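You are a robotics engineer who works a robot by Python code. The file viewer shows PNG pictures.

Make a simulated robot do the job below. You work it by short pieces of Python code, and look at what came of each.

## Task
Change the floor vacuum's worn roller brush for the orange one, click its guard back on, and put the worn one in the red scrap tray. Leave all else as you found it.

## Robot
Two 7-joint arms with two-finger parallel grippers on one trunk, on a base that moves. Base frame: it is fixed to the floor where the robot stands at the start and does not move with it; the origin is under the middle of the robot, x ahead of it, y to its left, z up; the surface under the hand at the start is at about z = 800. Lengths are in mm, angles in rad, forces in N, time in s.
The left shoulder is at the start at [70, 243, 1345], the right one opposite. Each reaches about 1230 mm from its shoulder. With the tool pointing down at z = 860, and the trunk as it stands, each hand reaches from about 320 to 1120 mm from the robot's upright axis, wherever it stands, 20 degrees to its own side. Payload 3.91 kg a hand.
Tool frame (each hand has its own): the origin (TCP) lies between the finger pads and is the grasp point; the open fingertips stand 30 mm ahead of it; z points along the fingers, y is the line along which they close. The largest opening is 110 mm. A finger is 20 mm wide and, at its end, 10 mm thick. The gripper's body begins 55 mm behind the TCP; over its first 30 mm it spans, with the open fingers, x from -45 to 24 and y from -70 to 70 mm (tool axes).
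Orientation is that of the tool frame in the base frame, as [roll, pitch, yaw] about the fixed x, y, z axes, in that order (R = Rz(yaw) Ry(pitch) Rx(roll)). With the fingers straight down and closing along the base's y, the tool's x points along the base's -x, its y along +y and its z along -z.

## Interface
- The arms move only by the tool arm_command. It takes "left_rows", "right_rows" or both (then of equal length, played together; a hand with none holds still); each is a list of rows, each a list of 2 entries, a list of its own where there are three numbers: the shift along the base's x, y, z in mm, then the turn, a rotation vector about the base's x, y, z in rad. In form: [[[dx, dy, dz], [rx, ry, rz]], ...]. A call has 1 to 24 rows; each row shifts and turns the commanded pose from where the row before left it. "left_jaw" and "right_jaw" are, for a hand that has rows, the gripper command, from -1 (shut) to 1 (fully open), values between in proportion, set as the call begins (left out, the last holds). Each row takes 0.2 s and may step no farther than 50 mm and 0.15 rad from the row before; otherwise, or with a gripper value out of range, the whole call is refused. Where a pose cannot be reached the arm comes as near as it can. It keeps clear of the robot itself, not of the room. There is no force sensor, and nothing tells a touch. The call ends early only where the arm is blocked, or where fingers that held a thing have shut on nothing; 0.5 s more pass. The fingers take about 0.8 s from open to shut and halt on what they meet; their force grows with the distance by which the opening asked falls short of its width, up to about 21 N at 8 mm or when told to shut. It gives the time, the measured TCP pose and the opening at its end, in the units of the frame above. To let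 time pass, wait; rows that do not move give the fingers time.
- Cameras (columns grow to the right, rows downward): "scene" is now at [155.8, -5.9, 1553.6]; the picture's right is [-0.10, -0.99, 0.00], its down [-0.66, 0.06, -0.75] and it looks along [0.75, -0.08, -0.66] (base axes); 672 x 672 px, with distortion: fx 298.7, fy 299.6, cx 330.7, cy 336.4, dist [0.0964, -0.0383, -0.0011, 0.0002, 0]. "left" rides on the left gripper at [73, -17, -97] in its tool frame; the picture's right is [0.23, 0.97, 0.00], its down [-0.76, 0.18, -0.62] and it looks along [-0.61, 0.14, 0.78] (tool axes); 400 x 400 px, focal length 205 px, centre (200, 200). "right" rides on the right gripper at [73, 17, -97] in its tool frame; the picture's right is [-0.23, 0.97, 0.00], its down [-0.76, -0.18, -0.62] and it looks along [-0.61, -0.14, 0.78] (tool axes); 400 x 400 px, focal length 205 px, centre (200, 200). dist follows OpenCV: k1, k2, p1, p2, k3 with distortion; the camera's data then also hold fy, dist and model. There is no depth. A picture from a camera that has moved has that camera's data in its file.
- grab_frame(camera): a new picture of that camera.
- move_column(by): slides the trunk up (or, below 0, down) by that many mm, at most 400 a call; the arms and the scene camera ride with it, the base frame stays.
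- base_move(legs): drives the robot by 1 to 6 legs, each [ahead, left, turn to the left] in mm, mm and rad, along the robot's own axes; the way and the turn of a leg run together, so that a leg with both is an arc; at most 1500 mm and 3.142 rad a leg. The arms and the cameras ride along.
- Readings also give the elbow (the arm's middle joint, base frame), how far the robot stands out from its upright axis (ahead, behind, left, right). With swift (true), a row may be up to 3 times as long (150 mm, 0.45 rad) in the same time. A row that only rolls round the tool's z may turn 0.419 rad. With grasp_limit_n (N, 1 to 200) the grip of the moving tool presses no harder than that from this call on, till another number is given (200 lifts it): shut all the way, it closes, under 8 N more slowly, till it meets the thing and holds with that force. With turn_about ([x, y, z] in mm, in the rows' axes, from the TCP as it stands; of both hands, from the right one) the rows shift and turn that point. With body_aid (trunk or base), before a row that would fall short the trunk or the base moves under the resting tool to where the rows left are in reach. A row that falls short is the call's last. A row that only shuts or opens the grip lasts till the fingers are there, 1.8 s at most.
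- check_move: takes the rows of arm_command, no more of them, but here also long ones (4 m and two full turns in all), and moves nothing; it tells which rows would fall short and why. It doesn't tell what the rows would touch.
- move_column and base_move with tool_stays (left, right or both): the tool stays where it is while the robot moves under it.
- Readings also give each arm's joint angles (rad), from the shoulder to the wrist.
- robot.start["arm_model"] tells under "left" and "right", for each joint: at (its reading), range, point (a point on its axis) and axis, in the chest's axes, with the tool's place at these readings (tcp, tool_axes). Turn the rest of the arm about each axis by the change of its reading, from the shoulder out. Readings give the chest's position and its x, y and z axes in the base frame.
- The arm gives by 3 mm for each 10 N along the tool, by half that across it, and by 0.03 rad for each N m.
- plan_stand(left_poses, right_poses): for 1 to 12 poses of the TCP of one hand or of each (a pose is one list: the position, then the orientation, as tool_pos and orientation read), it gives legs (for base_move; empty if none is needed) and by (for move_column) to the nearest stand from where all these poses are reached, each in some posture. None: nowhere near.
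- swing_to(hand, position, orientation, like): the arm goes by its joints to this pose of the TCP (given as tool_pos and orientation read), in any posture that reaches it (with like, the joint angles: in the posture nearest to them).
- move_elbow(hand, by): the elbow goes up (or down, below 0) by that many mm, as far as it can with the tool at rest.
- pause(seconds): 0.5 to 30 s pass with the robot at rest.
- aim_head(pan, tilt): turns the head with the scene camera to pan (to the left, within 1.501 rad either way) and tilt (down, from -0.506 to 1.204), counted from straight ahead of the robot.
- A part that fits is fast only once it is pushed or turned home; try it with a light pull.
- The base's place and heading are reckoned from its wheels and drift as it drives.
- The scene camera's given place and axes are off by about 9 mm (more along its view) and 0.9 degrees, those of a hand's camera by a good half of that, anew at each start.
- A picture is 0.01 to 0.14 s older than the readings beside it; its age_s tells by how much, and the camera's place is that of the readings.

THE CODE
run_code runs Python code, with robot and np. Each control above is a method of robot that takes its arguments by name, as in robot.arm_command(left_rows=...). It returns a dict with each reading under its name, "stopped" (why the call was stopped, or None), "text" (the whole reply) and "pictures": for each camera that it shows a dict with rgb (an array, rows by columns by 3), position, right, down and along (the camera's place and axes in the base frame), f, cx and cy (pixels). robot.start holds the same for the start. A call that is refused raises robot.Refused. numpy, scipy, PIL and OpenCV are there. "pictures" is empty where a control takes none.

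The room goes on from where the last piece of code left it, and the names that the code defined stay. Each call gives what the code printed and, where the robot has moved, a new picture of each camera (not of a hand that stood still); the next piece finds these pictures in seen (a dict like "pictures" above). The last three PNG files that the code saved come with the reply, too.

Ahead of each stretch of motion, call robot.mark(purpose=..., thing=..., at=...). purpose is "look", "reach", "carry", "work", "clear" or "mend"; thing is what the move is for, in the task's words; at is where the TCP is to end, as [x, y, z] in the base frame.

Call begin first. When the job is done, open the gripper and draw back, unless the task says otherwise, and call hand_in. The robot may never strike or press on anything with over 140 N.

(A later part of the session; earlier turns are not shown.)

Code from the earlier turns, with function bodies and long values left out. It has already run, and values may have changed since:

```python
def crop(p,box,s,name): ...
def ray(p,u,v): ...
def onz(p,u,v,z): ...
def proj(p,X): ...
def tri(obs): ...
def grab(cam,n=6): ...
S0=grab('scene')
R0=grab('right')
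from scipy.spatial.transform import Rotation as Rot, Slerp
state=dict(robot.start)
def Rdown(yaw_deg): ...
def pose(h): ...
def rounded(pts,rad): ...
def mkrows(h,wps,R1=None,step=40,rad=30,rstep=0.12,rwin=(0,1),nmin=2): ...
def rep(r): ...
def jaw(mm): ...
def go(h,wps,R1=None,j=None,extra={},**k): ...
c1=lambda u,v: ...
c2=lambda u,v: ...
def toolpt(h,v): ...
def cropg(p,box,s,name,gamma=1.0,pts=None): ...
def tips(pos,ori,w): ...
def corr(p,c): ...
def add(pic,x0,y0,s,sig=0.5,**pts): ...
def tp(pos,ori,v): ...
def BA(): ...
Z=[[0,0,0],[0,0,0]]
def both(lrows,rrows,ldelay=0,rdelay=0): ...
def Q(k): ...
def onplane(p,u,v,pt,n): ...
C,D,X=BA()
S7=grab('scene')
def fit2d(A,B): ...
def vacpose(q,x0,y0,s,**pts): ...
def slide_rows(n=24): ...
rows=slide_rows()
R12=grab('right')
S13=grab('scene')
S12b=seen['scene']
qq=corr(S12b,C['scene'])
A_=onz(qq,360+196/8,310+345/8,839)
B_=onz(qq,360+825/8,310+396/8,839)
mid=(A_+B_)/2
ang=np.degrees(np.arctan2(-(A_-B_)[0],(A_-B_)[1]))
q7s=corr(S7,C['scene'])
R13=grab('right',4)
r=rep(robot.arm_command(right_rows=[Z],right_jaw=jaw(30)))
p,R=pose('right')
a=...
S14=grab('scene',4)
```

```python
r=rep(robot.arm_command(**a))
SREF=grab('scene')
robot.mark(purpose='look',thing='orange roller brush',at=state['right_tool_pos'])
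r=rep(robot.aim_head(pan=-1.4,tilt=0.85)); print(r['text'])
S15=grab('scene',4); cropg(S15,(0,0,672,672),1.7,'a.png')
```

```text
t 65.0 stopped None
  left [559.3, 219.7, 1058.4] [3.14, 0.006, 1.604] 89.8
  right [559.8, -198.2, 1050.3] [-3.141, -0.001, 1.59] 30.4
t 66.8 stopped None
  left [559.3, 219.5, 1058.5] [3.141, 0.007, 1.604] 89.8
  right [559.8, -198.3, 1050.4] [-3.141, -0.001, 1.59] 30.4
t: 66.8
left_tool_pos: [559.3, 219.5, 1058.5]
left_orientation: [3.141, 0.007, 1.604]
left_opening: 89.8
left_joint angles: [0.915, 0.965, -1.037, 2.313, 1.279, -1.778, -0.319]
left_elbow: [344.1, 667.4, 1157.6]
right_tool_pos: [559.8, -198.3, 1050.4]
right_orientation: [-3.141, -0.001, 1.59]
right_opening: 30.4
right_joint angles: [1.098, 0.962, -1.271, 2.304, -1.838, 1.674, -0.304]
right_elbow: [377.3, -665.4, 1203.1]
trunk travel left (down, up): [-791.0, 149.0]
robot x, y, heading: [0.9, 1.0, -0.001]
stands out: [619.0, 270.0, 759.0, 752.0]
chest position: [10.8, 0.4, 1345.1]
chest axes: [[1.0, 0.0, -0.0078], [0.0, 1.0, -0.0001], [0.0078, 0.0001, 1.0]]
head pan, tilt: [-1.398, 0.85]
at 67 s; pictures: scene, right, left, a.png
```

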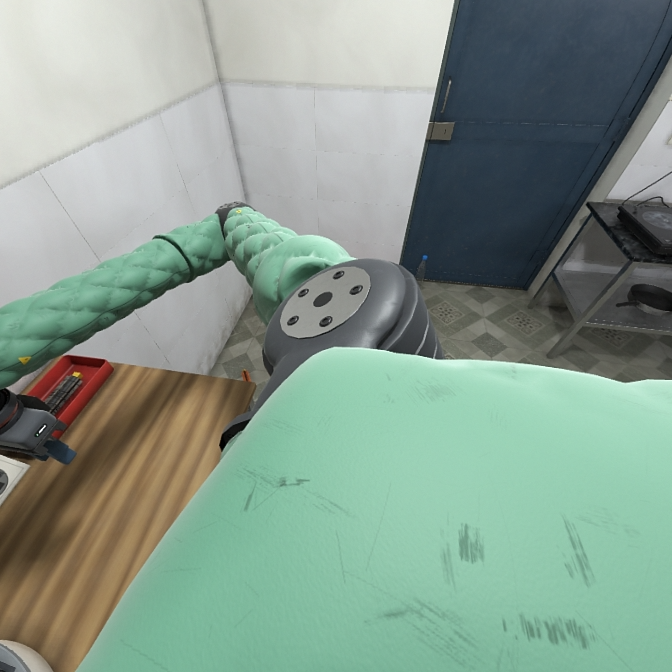

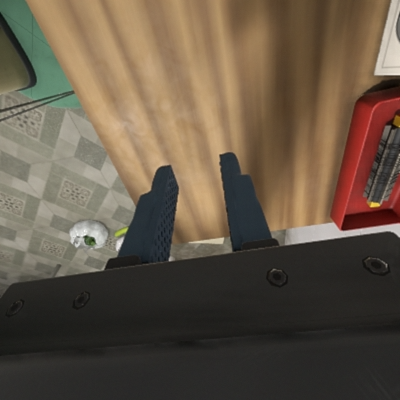

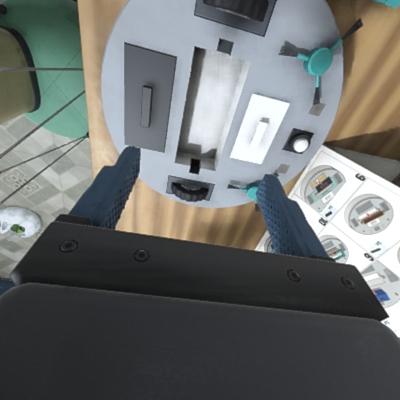

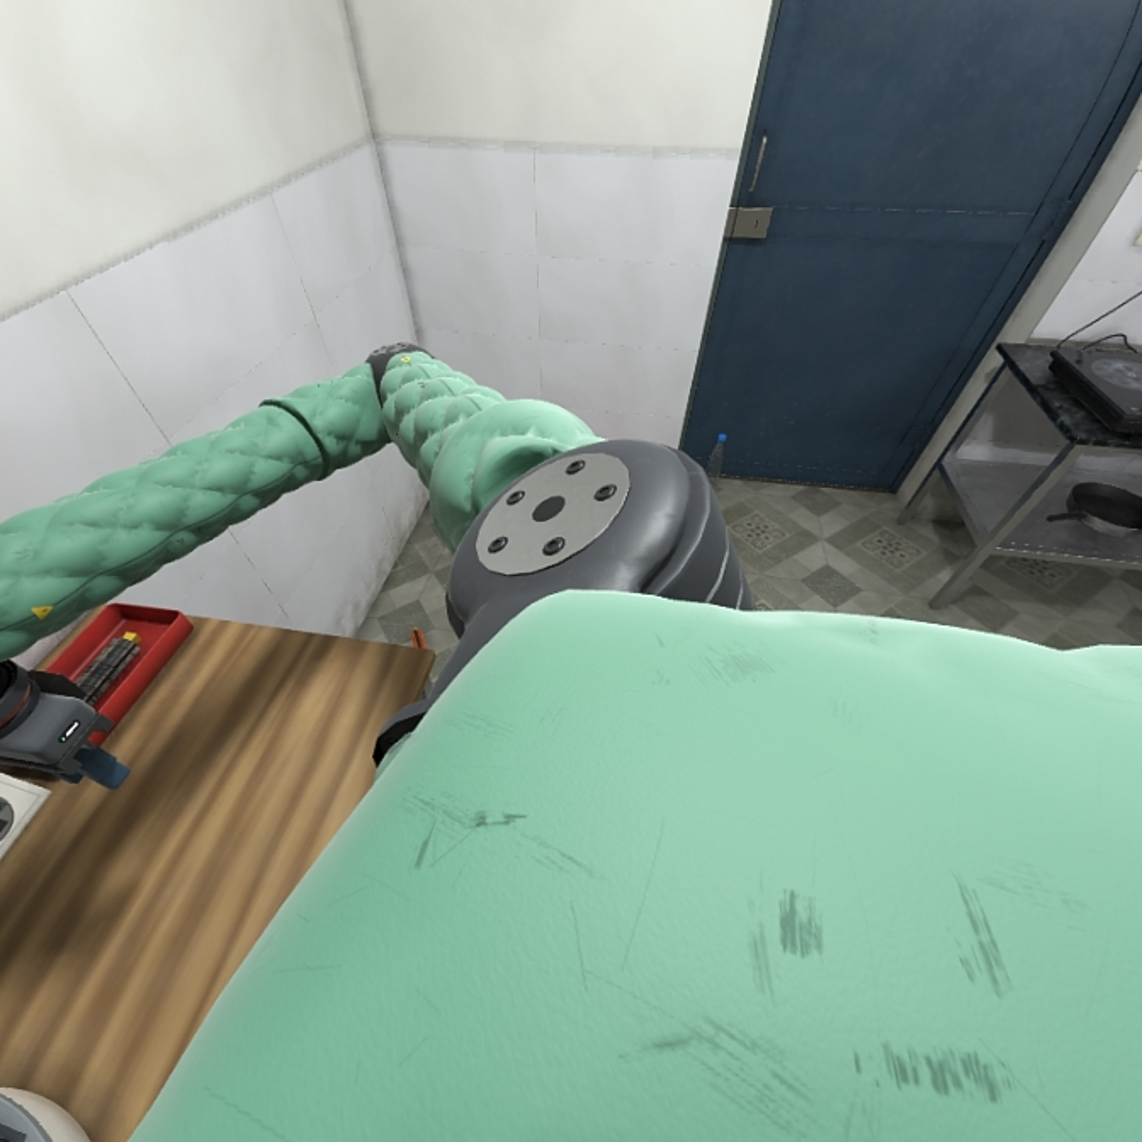

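```python
q=corr(S15,C['scene'])
for n,(u,v) in dict(doorR=(895,492),doorL=(680,470),leg1=(935,605),leg2=(902,522),edge=(1140,645),wall=(357,635),wall2=(430,505),brush=(417,632),brush2=(421,648)).items(): print(n,onz(q,u/1.7,v/1.7,0 if 'brush' not in n else 18))
Rr=grab('right',4); Ll=grab('left',4); qr=corr(Rr,C['right']); ql=corr(Ll,C['left'])
print('bag',onz(qr,90,235,40),onz(ql,18,228,40),tri([(qr,89,241),(ql,17,229)]))
print('base',[onz(ql,u,v,230) for u,v in [(30,112),(50,130),(70,137),(86,136),(60,2)]],[onz(qr,u,v,230) for u,v in [(20,95),(50,106),(78,108)]])
cropg(Rr,(0,0,240,290),4,'a.png'); cropg(Ll,(0,0,140,290),4,'b.png')
```

```text
doorR [-1102.  -2182.5     0. ]
doorL [ -143.9 -2202.7     0. ]
leg1 [-1084.1 -1517.      0. ]
leg2 [-1082.7 -1976.1     0. ]
edge [-1701.4 -1449.      0. ]
wall [  994.9 -1013.4    -0. ]
wall2 [  981.1 -1743.6     0. ]
brush [  779.5 -1049.8    18. ]
brush2 [ 740.9 -987.    18. ]
bag [ -529.3 -1148.2    40. ] [ -554.5 -1218.3    40. ] (array([ -502.7, -1144.4,   106.7]), [2.2, 2.2])
base [array([-112.1, -142.9,  230. ]), array([ -42.9, -205.8,  230. ]), array([  41.4, -217.5,  230. ]), array([ 114.2, -193.3,  230. ]), array([ 68.9, 260.8, 230. ])] [array([-171.2, -156.6,  230. ]), array([ -80.1, -218.1,  230. ]), array([  29.1, -249.1,  230. ])]
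at 67 s; pictures: a.png, b.png
```

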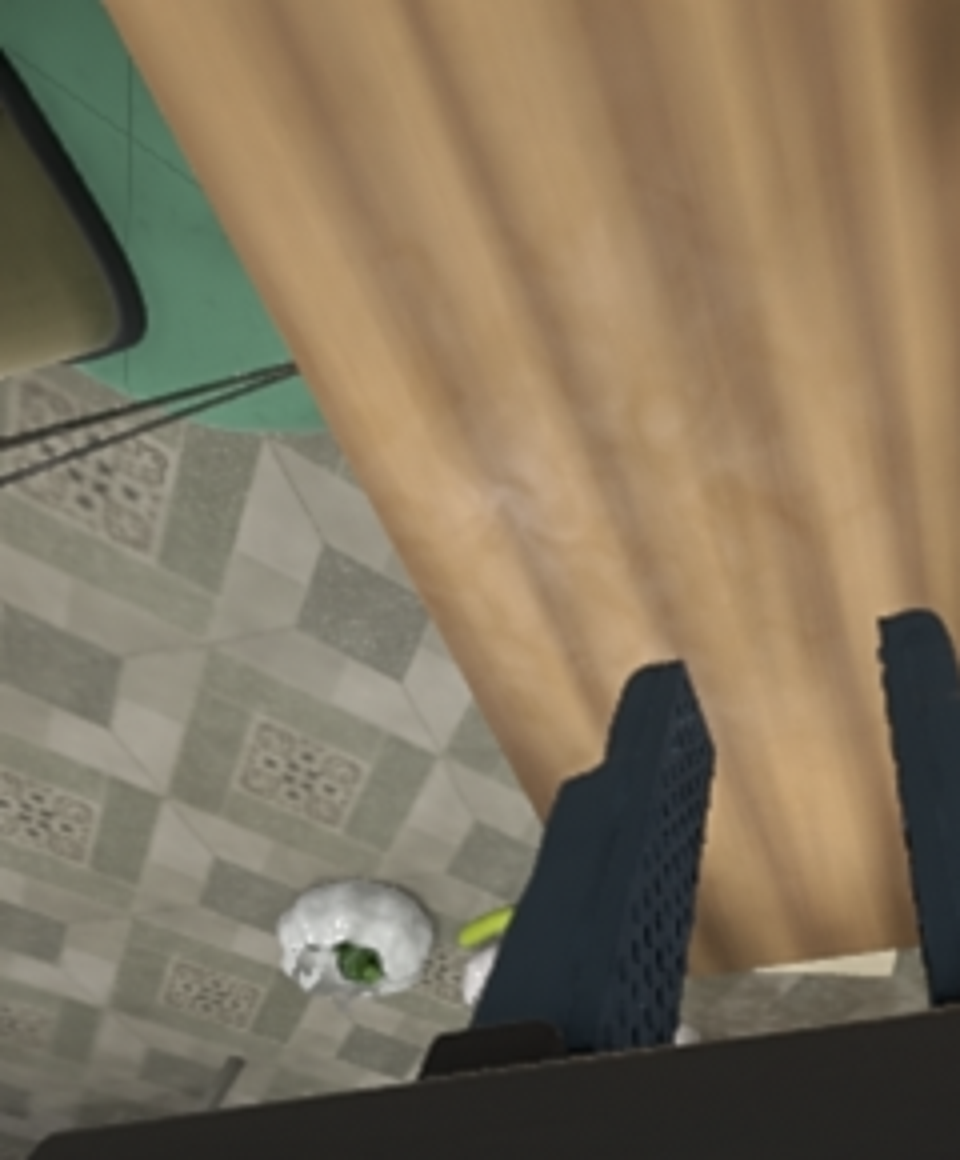

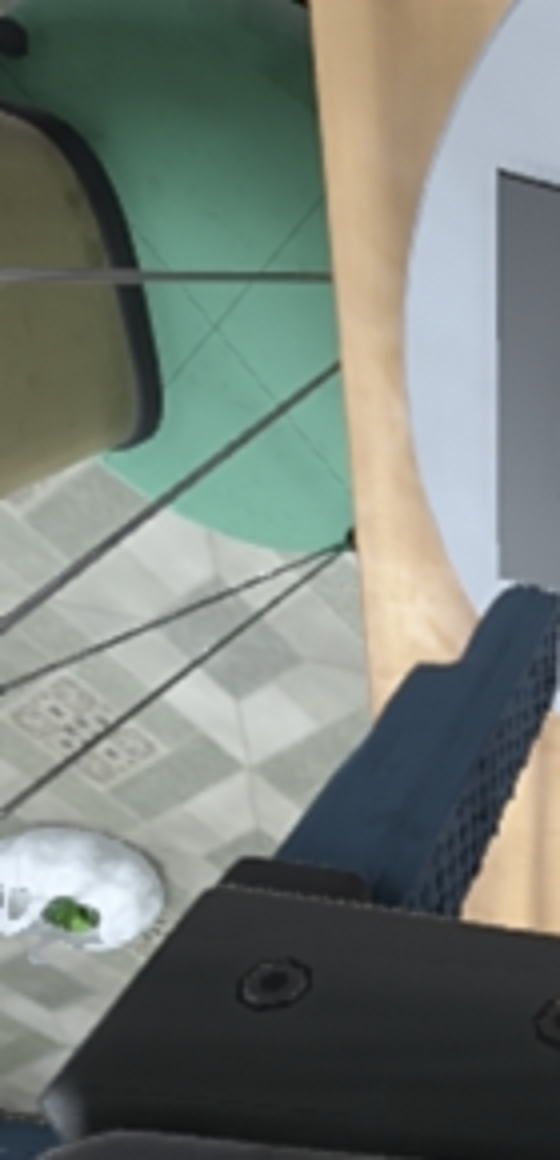

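```python
robot.mark(purpose='mend',thing='orange roller brush',at=[5,-594,1050])
r=rep(robot.base_move(legs=[[0,0,-1.22]]))
r=rep(robot.aim_head(pan=0,tilt=0.85)); print(r['text'])
S16=grab('scene'); cropg(S16,(0,0,672,672),1.7,'a.png')
```

```text
t 70.3 stopped None
  left [417.7, -431.2, 1058.3] [-3.141, 0.007, 0.428] 89.8
  right [32.7, -592.4, 1051.8] [3.141, 0.0, 0.414] 30.4
t 72.2 stopped None
  left [418.0, -430.8, 1058.4] [-3.141, 0.007, 0.428] 89.8
  right [33.1, -592.5, 1051.7] [3.141, 0.0, 0.414] 30.4
t: 72.2
left_tool_pos: [418.0, -430.8, 1058.4]
left_orientation: [-3.141, 0.007, 0.428]
left_opening: 89.8
left_joint angles: [0.915, 0.965, -1.037, 2.313, 1.279, -1.778, -0.319]
left_elbow: [751.4, -61.2, 1156.9]
right_tool_pos: [33.1, -592.5, 1051.7]
right_orientation: [3.141, 0.0, 0.414]
right_opening: 30.4
right_joint angles: [1.098, 0.962, -1.271, 2.304, -1.838, 1.674, -0.304]
right_elbow: [-467.8, -601.7, 1202.9]
trunk travel left (down, up): [-792.0, 148.0]
robot x, y, heading: [1.8, -1.5, -1.176]
stands out: [619.0, 270.0, 759.0, 752.0]
chest position: [4.0, -10.0, 1344.7]
chest axes: [[0.3847, -0.923, -0.0078], [0.923, 0.3847, -0.0001], [0.0031, -0.0072, 1.0]]
head pan, tilt: [-0.002, 0.85]
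at 72 s; pictures: scene, right, left, a.png
```

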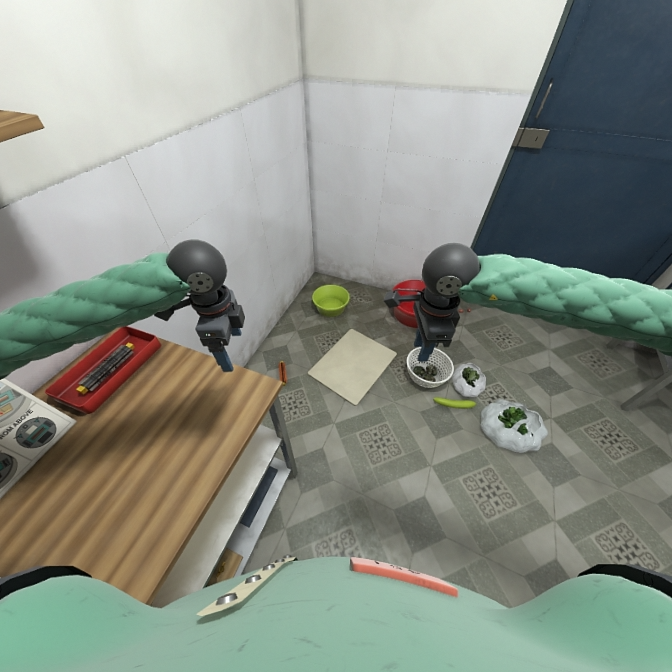

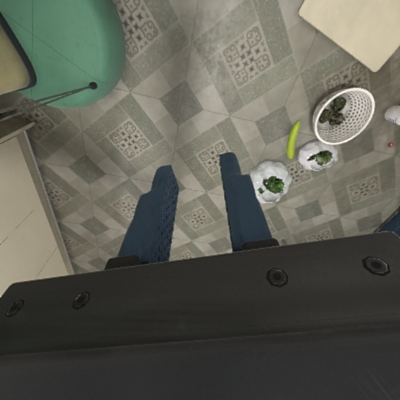

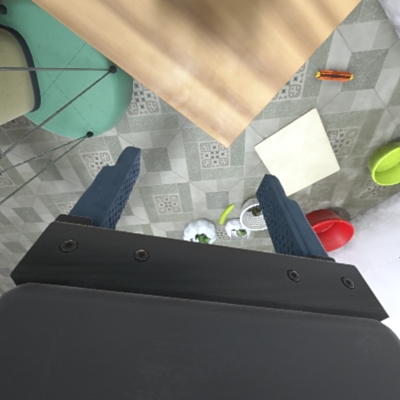

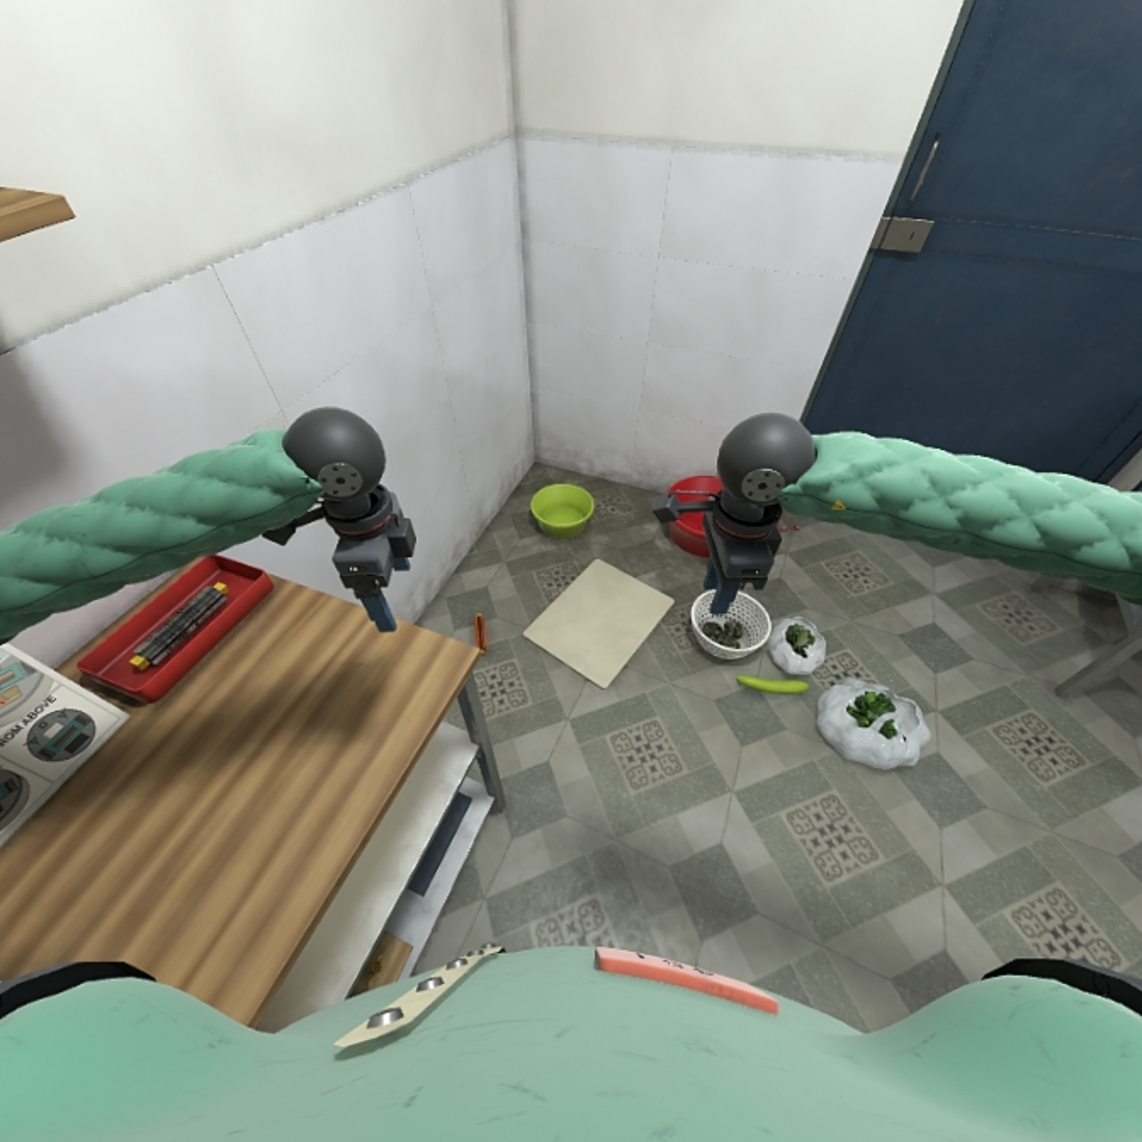

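```python
q=corr(S16,C['scene']); Rr=grab('right'); Ll=grab('left'); qr=corr(Rr,C['right']); ql=corr(Ll,C['left'])
for n,(u,v,z) in dict(t1=(523,635,8),t2=(598,558,8),t3=(676,600,8),t4=(604,689,8),b1=(479,615,18),b2=(482,654,18),col=(731,625,90),colL=(690,625,90),gourd1=(738,680,20),gourd2=(808,688,20),bag=(875,730,60),bagS=(798,648,60),red=(715,500,150),green=(562,503,90),tabc=(479,649,800),tabfar=(272,575,800),leg=(501,812,0),wall=(420,622,0),corner=(535,463,0),shelf=(62,194,1370)).items(): print(n,onz(q,u/1.7,v/1.7,z))
print('L',[onz(ql,u,v,z) for u,v,z in [(254,148,8),(316,108,8),(341,169,8),(317,74,18),(353,77,18),(227,147,800)]])
print('R',[onz(qr,u,v,z) for u,v,z in [(299,15,8),(375,72,8),(28,133,0),(74,272,0)]])
cropg(S16,(270,315,410,415),8,'a.png'); cropg(Rr,(280,0,400,90),9,'b.png'); cropg(Ll,(240,55,370,200),8,'c.png')
```

```text
t1 [  602.1 -1046.3     8. ]
t2 [  478.9 -1508.7     8. ]
t3 [  128.3 -1414.3     8. ]
t4 [ 257.7 -954.     8. ]
b1 [  789.2 -1059.4    18. ]
b2 [ 697.4 -914.3   18. ]
col [  -76.3 -1310.2    90. ]
colL [   52.9 -1256.5    90. ]
gourd1 [ -143. -1151.    20.]
gourd2 [ -353.6 -1209.2    20. ]
bag [ -531.5 -1113.     60. ]
bagS [ -300.1 -1324.3    60. ]
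red [  104.6 -1868.9   150. ]
green [  711.5 -1682.1    90. ]
tabc [ 379.3 -522.1  800. ]
tabfar [ 825.8 -522.9  800. ]
leg [ 403.5 -487.1   -0. ]
wall [ 985.1 -960.     0. ]
corner [  991.2 -2003.2     0. ]
shelf [ 888.7 -600.8 1370. ]
L [array([ 257.9, -953.1,    8. ]), array([  613.5, -1046.7,     8. ]), array([  497.3, -1500.5,     8. ]), array([ 703.8, -908.9,   18. ]), array([  801.8, -1057.2,    18. ]), array([ 381.1, -518.5,  800. ])]
R [array([ 249.4, -963.4,    8. ]), array([  131., -1411.,     8.]), array([-490.6,  293.6,    0. ]), array([-1899.9,   301.3,     0. ])]
at 72 s; pictures: a.png, b.png, c.png
```

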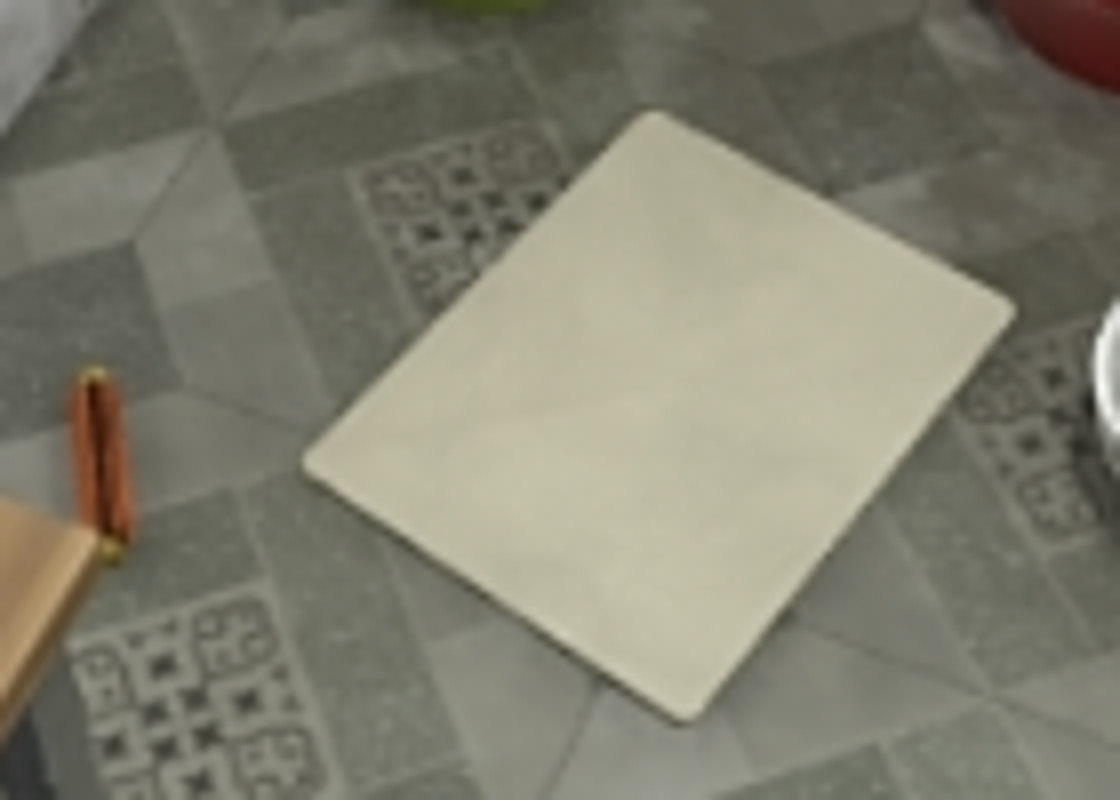

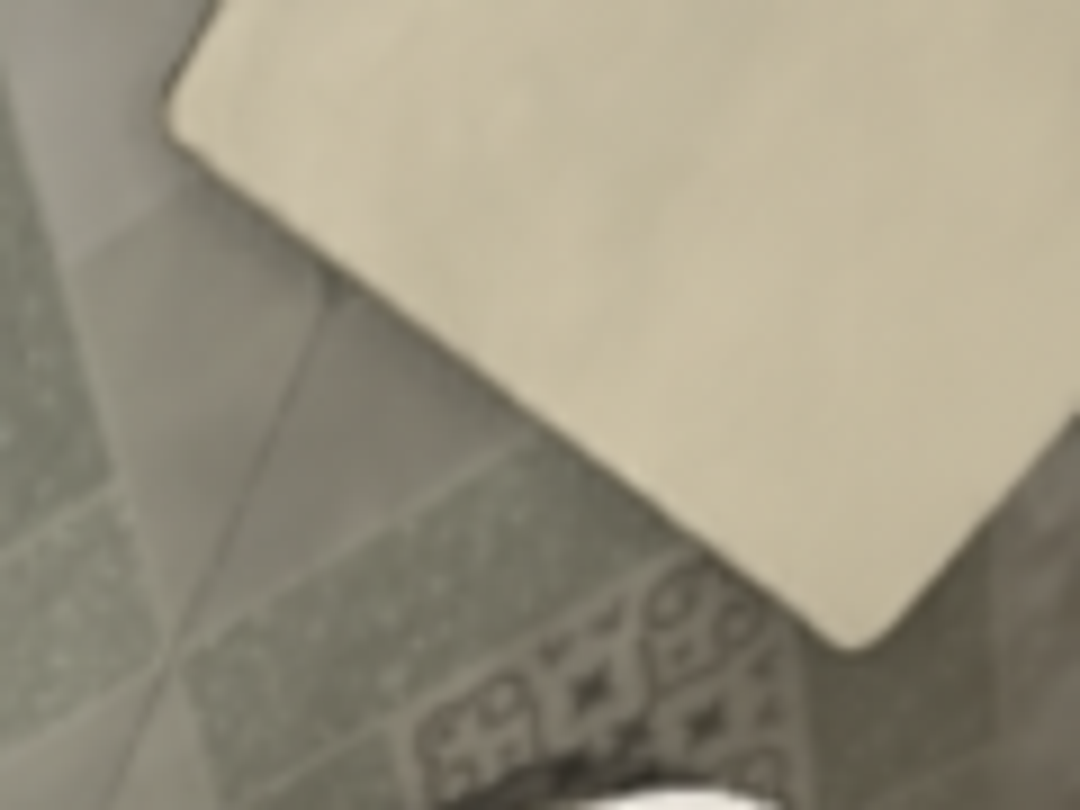

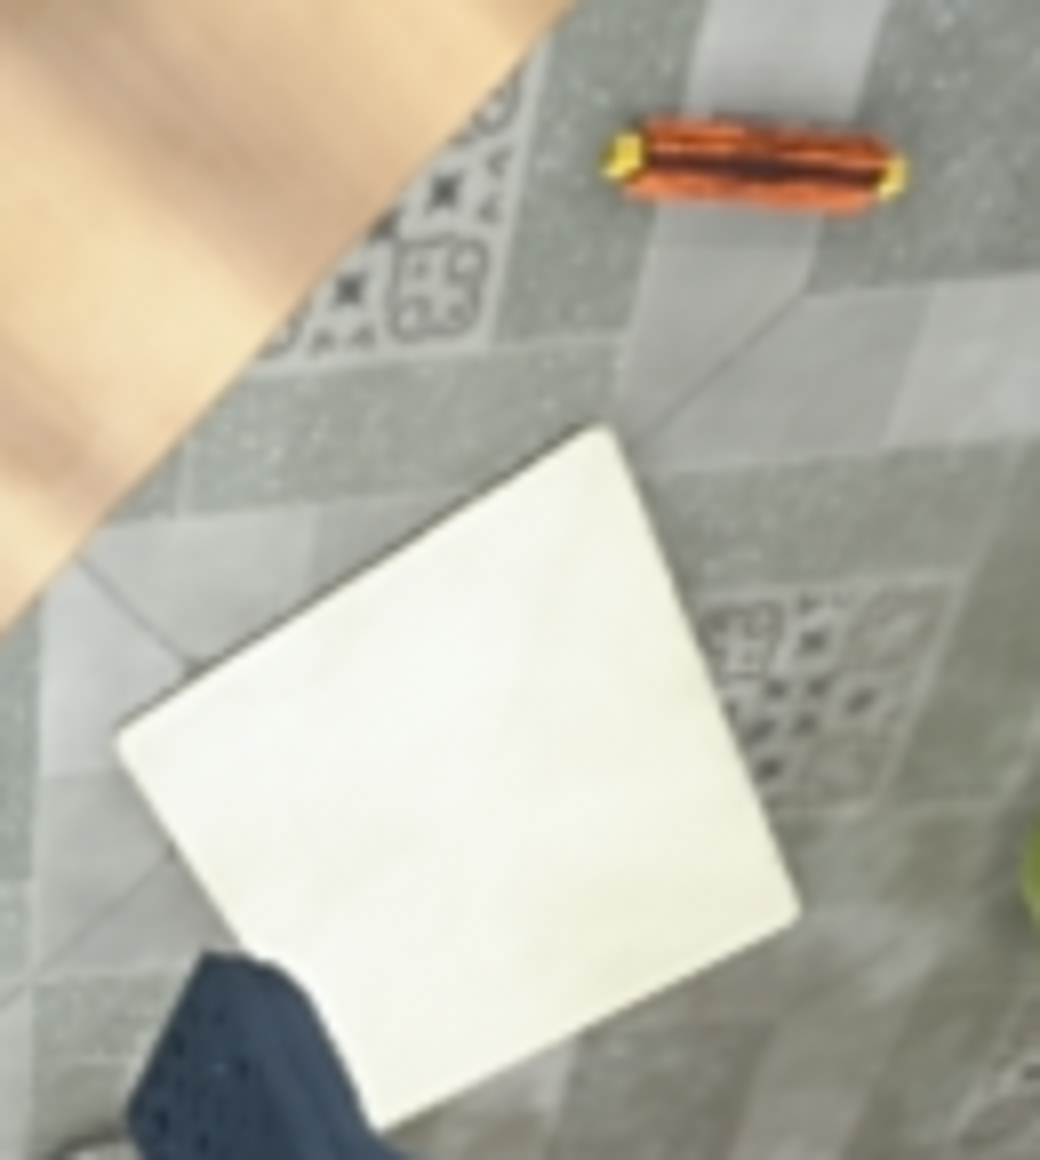

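```python
AM=robot.start['arm_model']
def fk(h,qv):
    m=AM[h]; R=np.eye(3); t=np.zeros(3); pts=[];axs=[]
    for i in range(7):
        p=np.array(m['point'][i]); a=np.array(m['axis'][i]); a=a/np.linalg.norm(a)
        pts.append(R@p+t); axs.append(R@a)
        Ri=Rot.from_rotvec(a*(qv[i]-m['at'][i])).as_matrix(); t=t+R@(p-Ri@p); R=R@Ri
    return R@np.array(m['tcp'])+t, R@np.array(m['tool_axes']).T, np.array(pts), np.array(axs)
def chest_now(): return np.array(state['chest position']),np.array(state['chest axes']).T
def chest_at(x,y,hd,z):
    Rz=Rot.from_euler('z',np.radians(hd)).as_matrix(); return np.array([x,y,z])+Rz@[10.5,0,0], Rz@Rot.from_euler('y',0.0078).as_matrix()
def ik(h,q0,P,Rw,ch,n=25):
    c,A=ch; Pt=A.T@(np.array(P)-c); Rt=A.T@Rw.as_matrix(); qv=np.array(q0,float); lo,hi=np.array(AM[h]['range']).T
    p0,R0_,_,_=fk(h,qv); rv=Rot.from_matrix(Rt@R0_.T).as_rotvec()
    for s in list(np.linspace(0,1,n+1)[1:])+[1]*4:
        p,R,pts,axs=fk(h,qv); e=np.r_[(p0+(Pt-p0)*s-p)/500,Rot.from_matrix(Rot.from_rotvec(rv*s).as_matrix()@R0_@R.T).as_rotvec()]
        J=np.vstack([np.cross(axs,p-pts).T/500,axs.T]); qv=np.clip(qv+J.T@np.linalg.solve(J@J.T+1e-4*np.eye(6),e),lo,hi)
    p,R,pts,axs=fk(h,qv); return qv,A@pts[3]+c,A@pts[5]+c,np.linalg.norm(p-Pt)
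np.set_printoptions(precision=2,suppress=True)
c,A=chest_now()
for h in('left','right'):
    p,R,pts,_=fk(h,state[h+'_joint angles']); print(A@p+c,A@pts[3]+c,state[h+'_tool_pos'],state[h+'_elbow'])
# rim of the cream tray in the first pictures
cropg(R0,(230,100,320,210),9,'a.png'); cropg(R0,(0,165,110,240),9,'b.png',gamma=0.7); cropg(S0,(295,480,535,535),5,'c.png')
qs=Q('S0'); TR0=[onz(qs,u,v,808) for u,v in [(305.5,388.5),(452,377),(520.5,501),(311.5,523)]]; print(TR0)
```

```text
[ 412.77 -424.56 1063.65] [ 748.11  -63.65 1158.05] [418.0, -430.8, 1058.4] [751.4, -61.2, 1156.9]
[  26.55 -585.83 1053.35] [-472.43 -604.71 1199.73] [33.1, -592.5, 1051.7] [-467.8, -601.7, 1202.9]
[array([768.98,  17.63, 808.  ]), array([ 770.09, -461.18,  808.  ]), array([ 398.81, -460.94,  808.  ]), array([395.78,  16.2 , 808.  ])]
at 72 s; pictures: a.png, b.png, c.png
```

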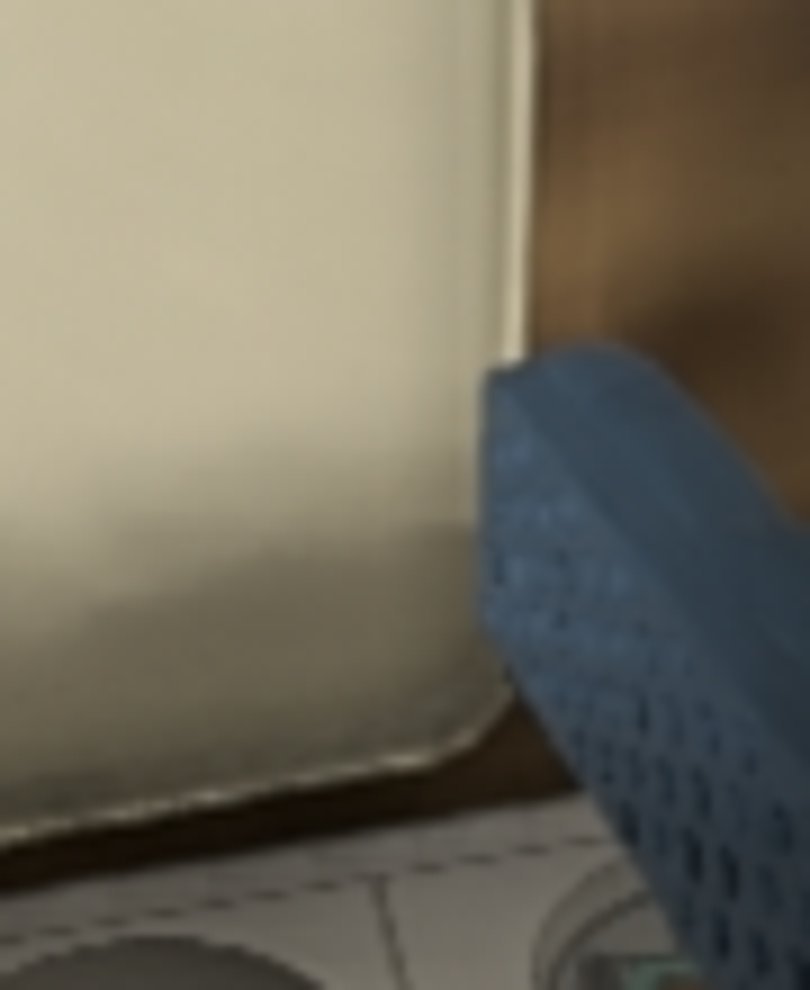

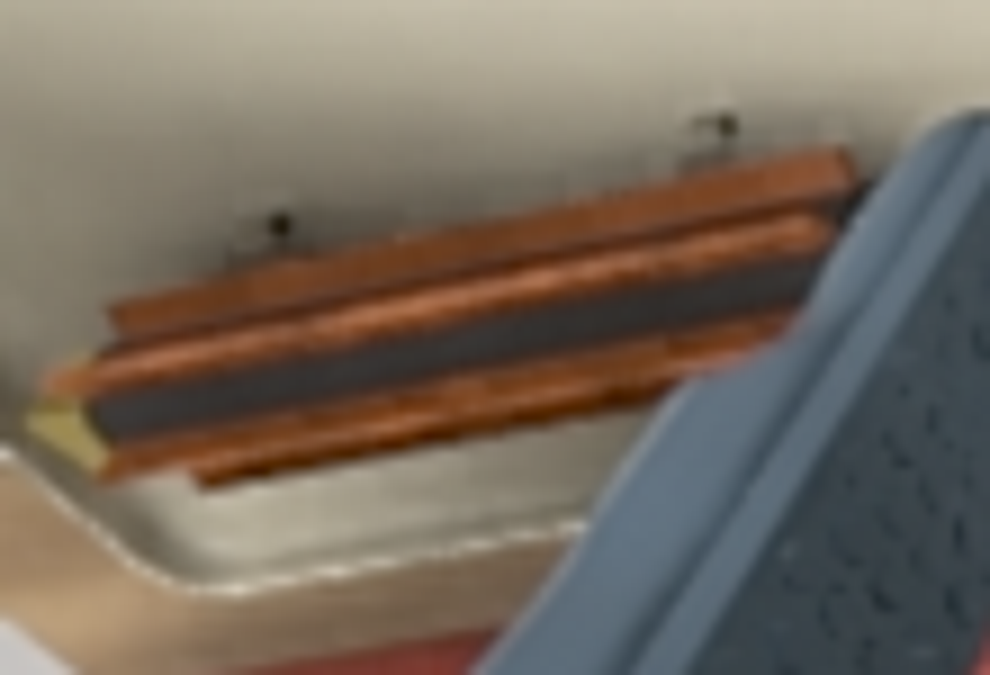

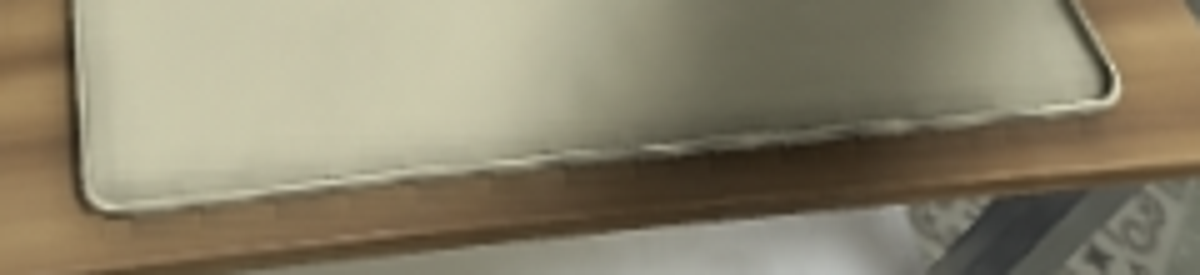

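```python
Tc=np.array([368,-1230,0.]); ang=np.radians(74.7); el=np.array([np.cos(ang),np.sin(ang),0]); es=np.array([el[1],-el[0],0]); ez=np.array([0,0,1.])
def Rxz(x,z): x=np.array(x,float); z=np.array(z,float); return Rot.from_matrix(np.stack([x,np.cross(z,x),z],1))
def RA(t):
    t=np.radians(t); return Rxz(-es*np.cos(t)+ez*np.sin(t),-es*np.sin(t)-ez*np.cos(t))
def RB(t):
    t=np.radians(t); return Rxz(-el,es*np.sin(t)-ez*np.cos(t))
ch=chest_at(60,-670,-90,555)
ql=state['left_joint angles']; qr_=state['right_joint angles']
PA=Tc+190*es+8*ez-RA(50).apply([0,0,30]); PB=Tc-186*es+6*ez-RB(50).apply([0,-25,31])
print(RB(50).apply([0,1,0]))
for n,P_,R_ in [('A',PA,RA(50)),('A up',Tc+330*es+170*el+450*ez,Rxz(el,-ez)),('A top',Tc+186*es+170*el+380*ez,Rxz(el,-ez)),('brush',[746,-985,35],Rdown(-57.5))]:
    ql,e,w,err=ik('left',ql,P_,R_,ch); print(n,ql,e,w,round(err,1))
for n,P_,R_ in [('B',PB,RB(50)),('B45',Tc-80*es+280*ez,RB(25)),('Btop',Tc+186*es+400*ez,RB(0))]:
    qr_,e,w,err=ik('right',qr_,P_,R_,ch); print(n,qr_,e,w,round(err,1))
```

```text
[-0.62  0.17 -0.77]
A [ 0.49  1.16 -0.92  1.46  2.14 -1.34  1.24] [ 784.92 -874.16  355.99] [  713.85 -1324.62   149.41] 0.0
A up [ 0.76  1.88 -0.77  2.05  1.78 -1.48 -0.01] [ 822.1  -662.22  677.31] [  731.13 -1153.12   640.02] 0.0
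A top [ 0.72  1.83 -0.81  2.34  1.67 -1.38  0.31] [ 828.33 -683.05  660.67] [  592.24 -1115.12   570.02] 0.0
brush [ 0.5   1.79 -1.46  2.04  1.25 -0.65  1.  ] [ 835.33 -704.66  630.06] [ 746.   -985.02  225.02] 0.0
B [ 0.31  0.54 -1.06  2.03 -2.43  0.83  1.34] [-434.85 -903.69  102.64] [    9.78 -1132.03   128.93] 0.0
B45 [ 0.77  0.09 -1.05  2.04 -2.32  1.76  1.74] [ -203.48 -1131.54   180.94] [  213.38 -1187.73   452.23] 0.0
Btop [ 1.21 -0.4  -1.1   1.17 -2.16  1.99  1.7 ] [   56.5  -1200.01   401.97] [  510.36 -1323.49   573.11] 63.0
at 72 s; pictures: none, as the robot has not moved
```

```python
np.set_printoptions(precision=1,suppress=True)
def leg_to(x,y,hdeg,frm=None):
    x0,y0,h0=frm or state['robot x, y, heading']; dh=np.radians(hdeg)-h0; hm=h0+dh/2; s=np.sinc(dh/2/np.pi)
    d=np.array([x-x0,y-y0]); return [float((d[0]*np.cos(hm)+d[1]*np.sin(hm))/s),float((-d[0]*np.sin(hm)+d[1]*np.cos(hm))/s),float(dh)]
robot.mark(purpose='mend',thing='fallen cream tray and orange roller brush',at=[280,-1230,1058])
print(leg_to(50,-675,-90))
r=rep(robot.base_move(legs=[leg_to(50,-675,-90)])); print(r['text'])
```

```text
[674.2439073091329, -85.37534972499103, -0.3947963267948966]
t 78.8 stopped None
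  left [259.4, -1259.9, 1058.6] [3.142, 0.005, 0.026] 89.8
  right [-158.1, -1257.7, 1051.0] [3.141, -0.002, 0.01] 30.4
t: 78.8
left_tool_pos: [259.4, -1259.9, 1058.6]
left_orientation: [3.142, 0.005, 0.026]
left_opening: 89.8
left_joint angles: [0.915, 0.965, -1.037, 2.314, 1.279, -1.778, -0.319]
left_elbow: [709.4, -1051.8, 1155.3]
right_tool_pos: [-158.1, -1257.7, 1051.0]
right_orientation: [3.141, -0.002, 0.01]
right_opening: 30.4
right_joint angles: [1.1, 0.962, -1.271, 2.306, -1.838, 1.674, -0.302]
right_elbow: [-625.1, -1066.8, 1203.7]
trunk travel left (down, up): [-792.0, 148.0]
robot x, y, heading: [48.0, -697.6, -1.577]
stands out: [620.0, 270.0, 759.0, 753.0]
chest position: [46.0, -711.0, 1345.6]
chest axes: [[-0.0091, -0.9999, -0.009], [1.0, -0.0091, 0.0002], [-0.0003, -0.009, 1.0]]
head pan, tilt: [0.0, 0.85]
at 79 s; pictures: scene, right, left
```

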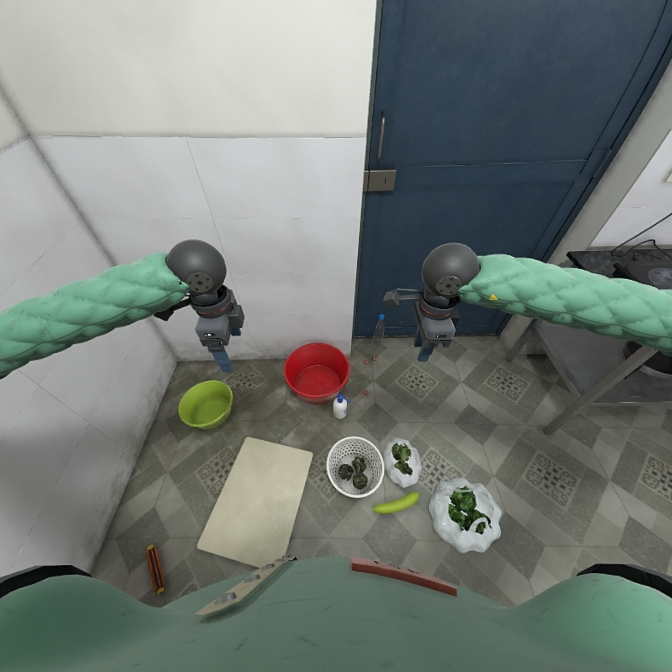

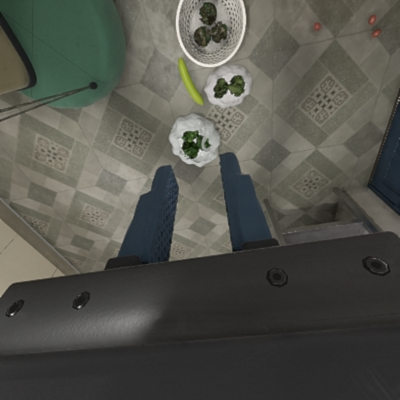

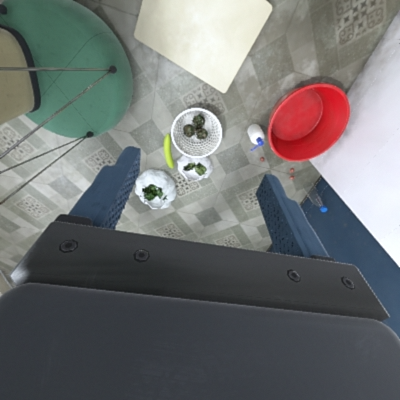

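```python
S17=grab('scene',4); Rr=grab('right',4); Ll=grab('left',4)
q=corr(S17,C['scene']); qr=corr(Rr,C['right']); ql=corr(Ll,C['left'])
print('colander rim centre',tri([(q,355,467),(ql,196.5,132.5)]),'bag',tri([(q,466,510),(ql,152,193),(qr,193,144)]),'bottle',tri([(q,341,397),(ql,260,142)]))
print('tray',[onz(q,u,v,11) for u,v in [(197,547),(246,436),(314,452)]],[onz(ql,u,v,11) for u,v in [(133,36),(225,94),(273,6)]])
print('brush',[onz(q,u,v,18) for u,v in [(151,546),(161,592)]],'wall',onz(q,95,562,0))
robot.mark(purpose='mend',thing='fallen cream tray and orange roller brush',at=[259,-1260,658])
r=rep(robot.move_column(by=-400))
r=rep(robot.aim_head(pan=0.55,tilt=0.95)); print(r['text'])
```

```text
colander rim centre (array([  -60.1, -1316.6,    92.8]), [3.1, 3.1]) bag (array([ -502. , -1138.6,   120.2]), [6.2, 10.3, 5.5]) bottle (array([   -5.2, -1639.9,   157.1]), [5.1, 5.1])
tray [array([  607. , -1049.9,    11. ]), array([  494., -1510.,    11.]), array([  134.8, -1419.8,    11. ])] [array([ 260.2, -950. ,   11. ]), array([  140.3, -1413.7,    11. ]), array([  497.5, -1499.7,    11. ])]
brush [array([  793.1, -1058.4,    18. ]), array([ 699.1, -914.3,   18. ])] wall [ 1005.4 -1014.     -0. ]
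t 84.1 stopped None
  left [260.8, -1259.2, 658.6] [-3.141, 0.008, 0.024] 89.8
  right [-156.9, -1256.3, 651.2] [3.141, 0.0, 0.01] 30.4
t 85.5 stopped None
  left [260.5, -1259.1, 658.1] [-3.141, 0.008, 0.024] 89.8
  right [-156.9, -1256.3, 650.7] [3.141, 0.0, 0.01] 30.4
t: 85.5
left_tool_pos: [260.5, -1259.1, 658.1]
left_orientation: [-3.141, 0.008, 0.024]
left_opening: 89.8
left_joint angles: [0.911, 0.962, -1.033, 2.307, 1.278, -1.78, -0.325]
left_elbow: [708.8, -1052.2, 756.6]
right_tool_pos: [-156.9, -1256.3, 650.7]
right_orientation: [3.141, 0.0, 0.01]
right_opening: 30.4
right_joint angles: [1.098, 0.96, -1.269, 2.297, -1.84, 1.674, -0.307]
right_elbow: [-620.9, -1070.1, 801.7]
trunk travel left (down, up): [-392.0, 548.0]
robot x, y, heading: [48.0, -697.4, -1.577]
stands out: [619.0, 270.0, 759.0, 752.0]
chest position: [45.8, -704.9, 946.3]
chest axes: [[-0.009, -0.9999, -0.0077], [1.0, -0.009, -0.0001], [0.0, -0.0077, 1.0]]
head pan, tilt: [0.55, 0.948]
at 86 s; pictures: scene, right, left
```

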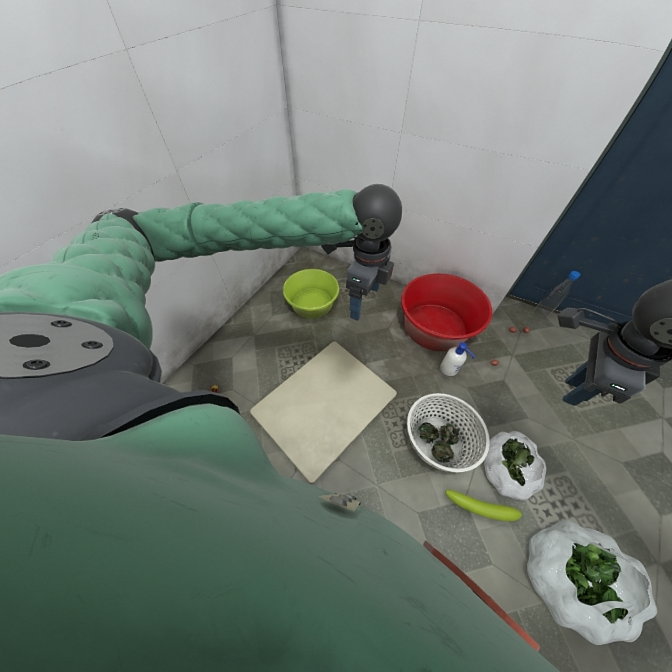

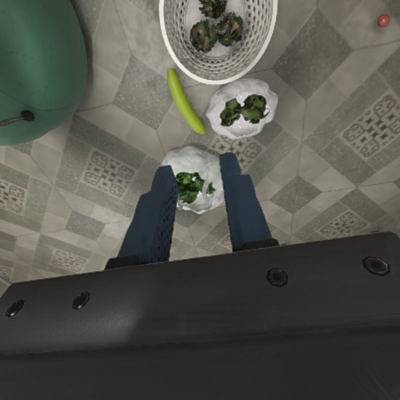

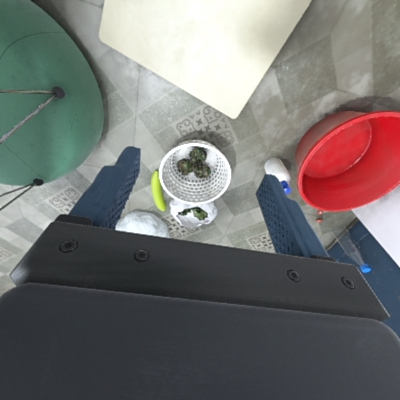

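```python
S18=grab('scene'); L13=grab('left')
robot.mark(purpose='mend',thing='fallen cream tray',at=[259,-1260,435])
r=rep(robot.move_column(by=-225)); print(r['left_elbow'],r['right_elbow'],r['chest position'])
S19=grab('scene'); L14=grab('left')
cropg(S19,(200,240,460,460),4,'a.png'); cropg(S18,(235,330,410,490),6,'b.png'); cropg(L13,(80,0,330,130),4,'c.png')
```

```text
t 88.8 stopped None
  left [261.5, -1258.7, 434.5] [-3.141, 0.008, 0.024] 89.8
  right [-156.2, -1257.7, 426.2] [3.141, 0.0, 0.01] 30.4
[709.3, -1054.0, 530.5] [-622.1, -1071.9, 576.2] [45.9, -704.1, 722.3]
at 89 s; pictures: scene, right, left, a.png, b.png, c.png
```

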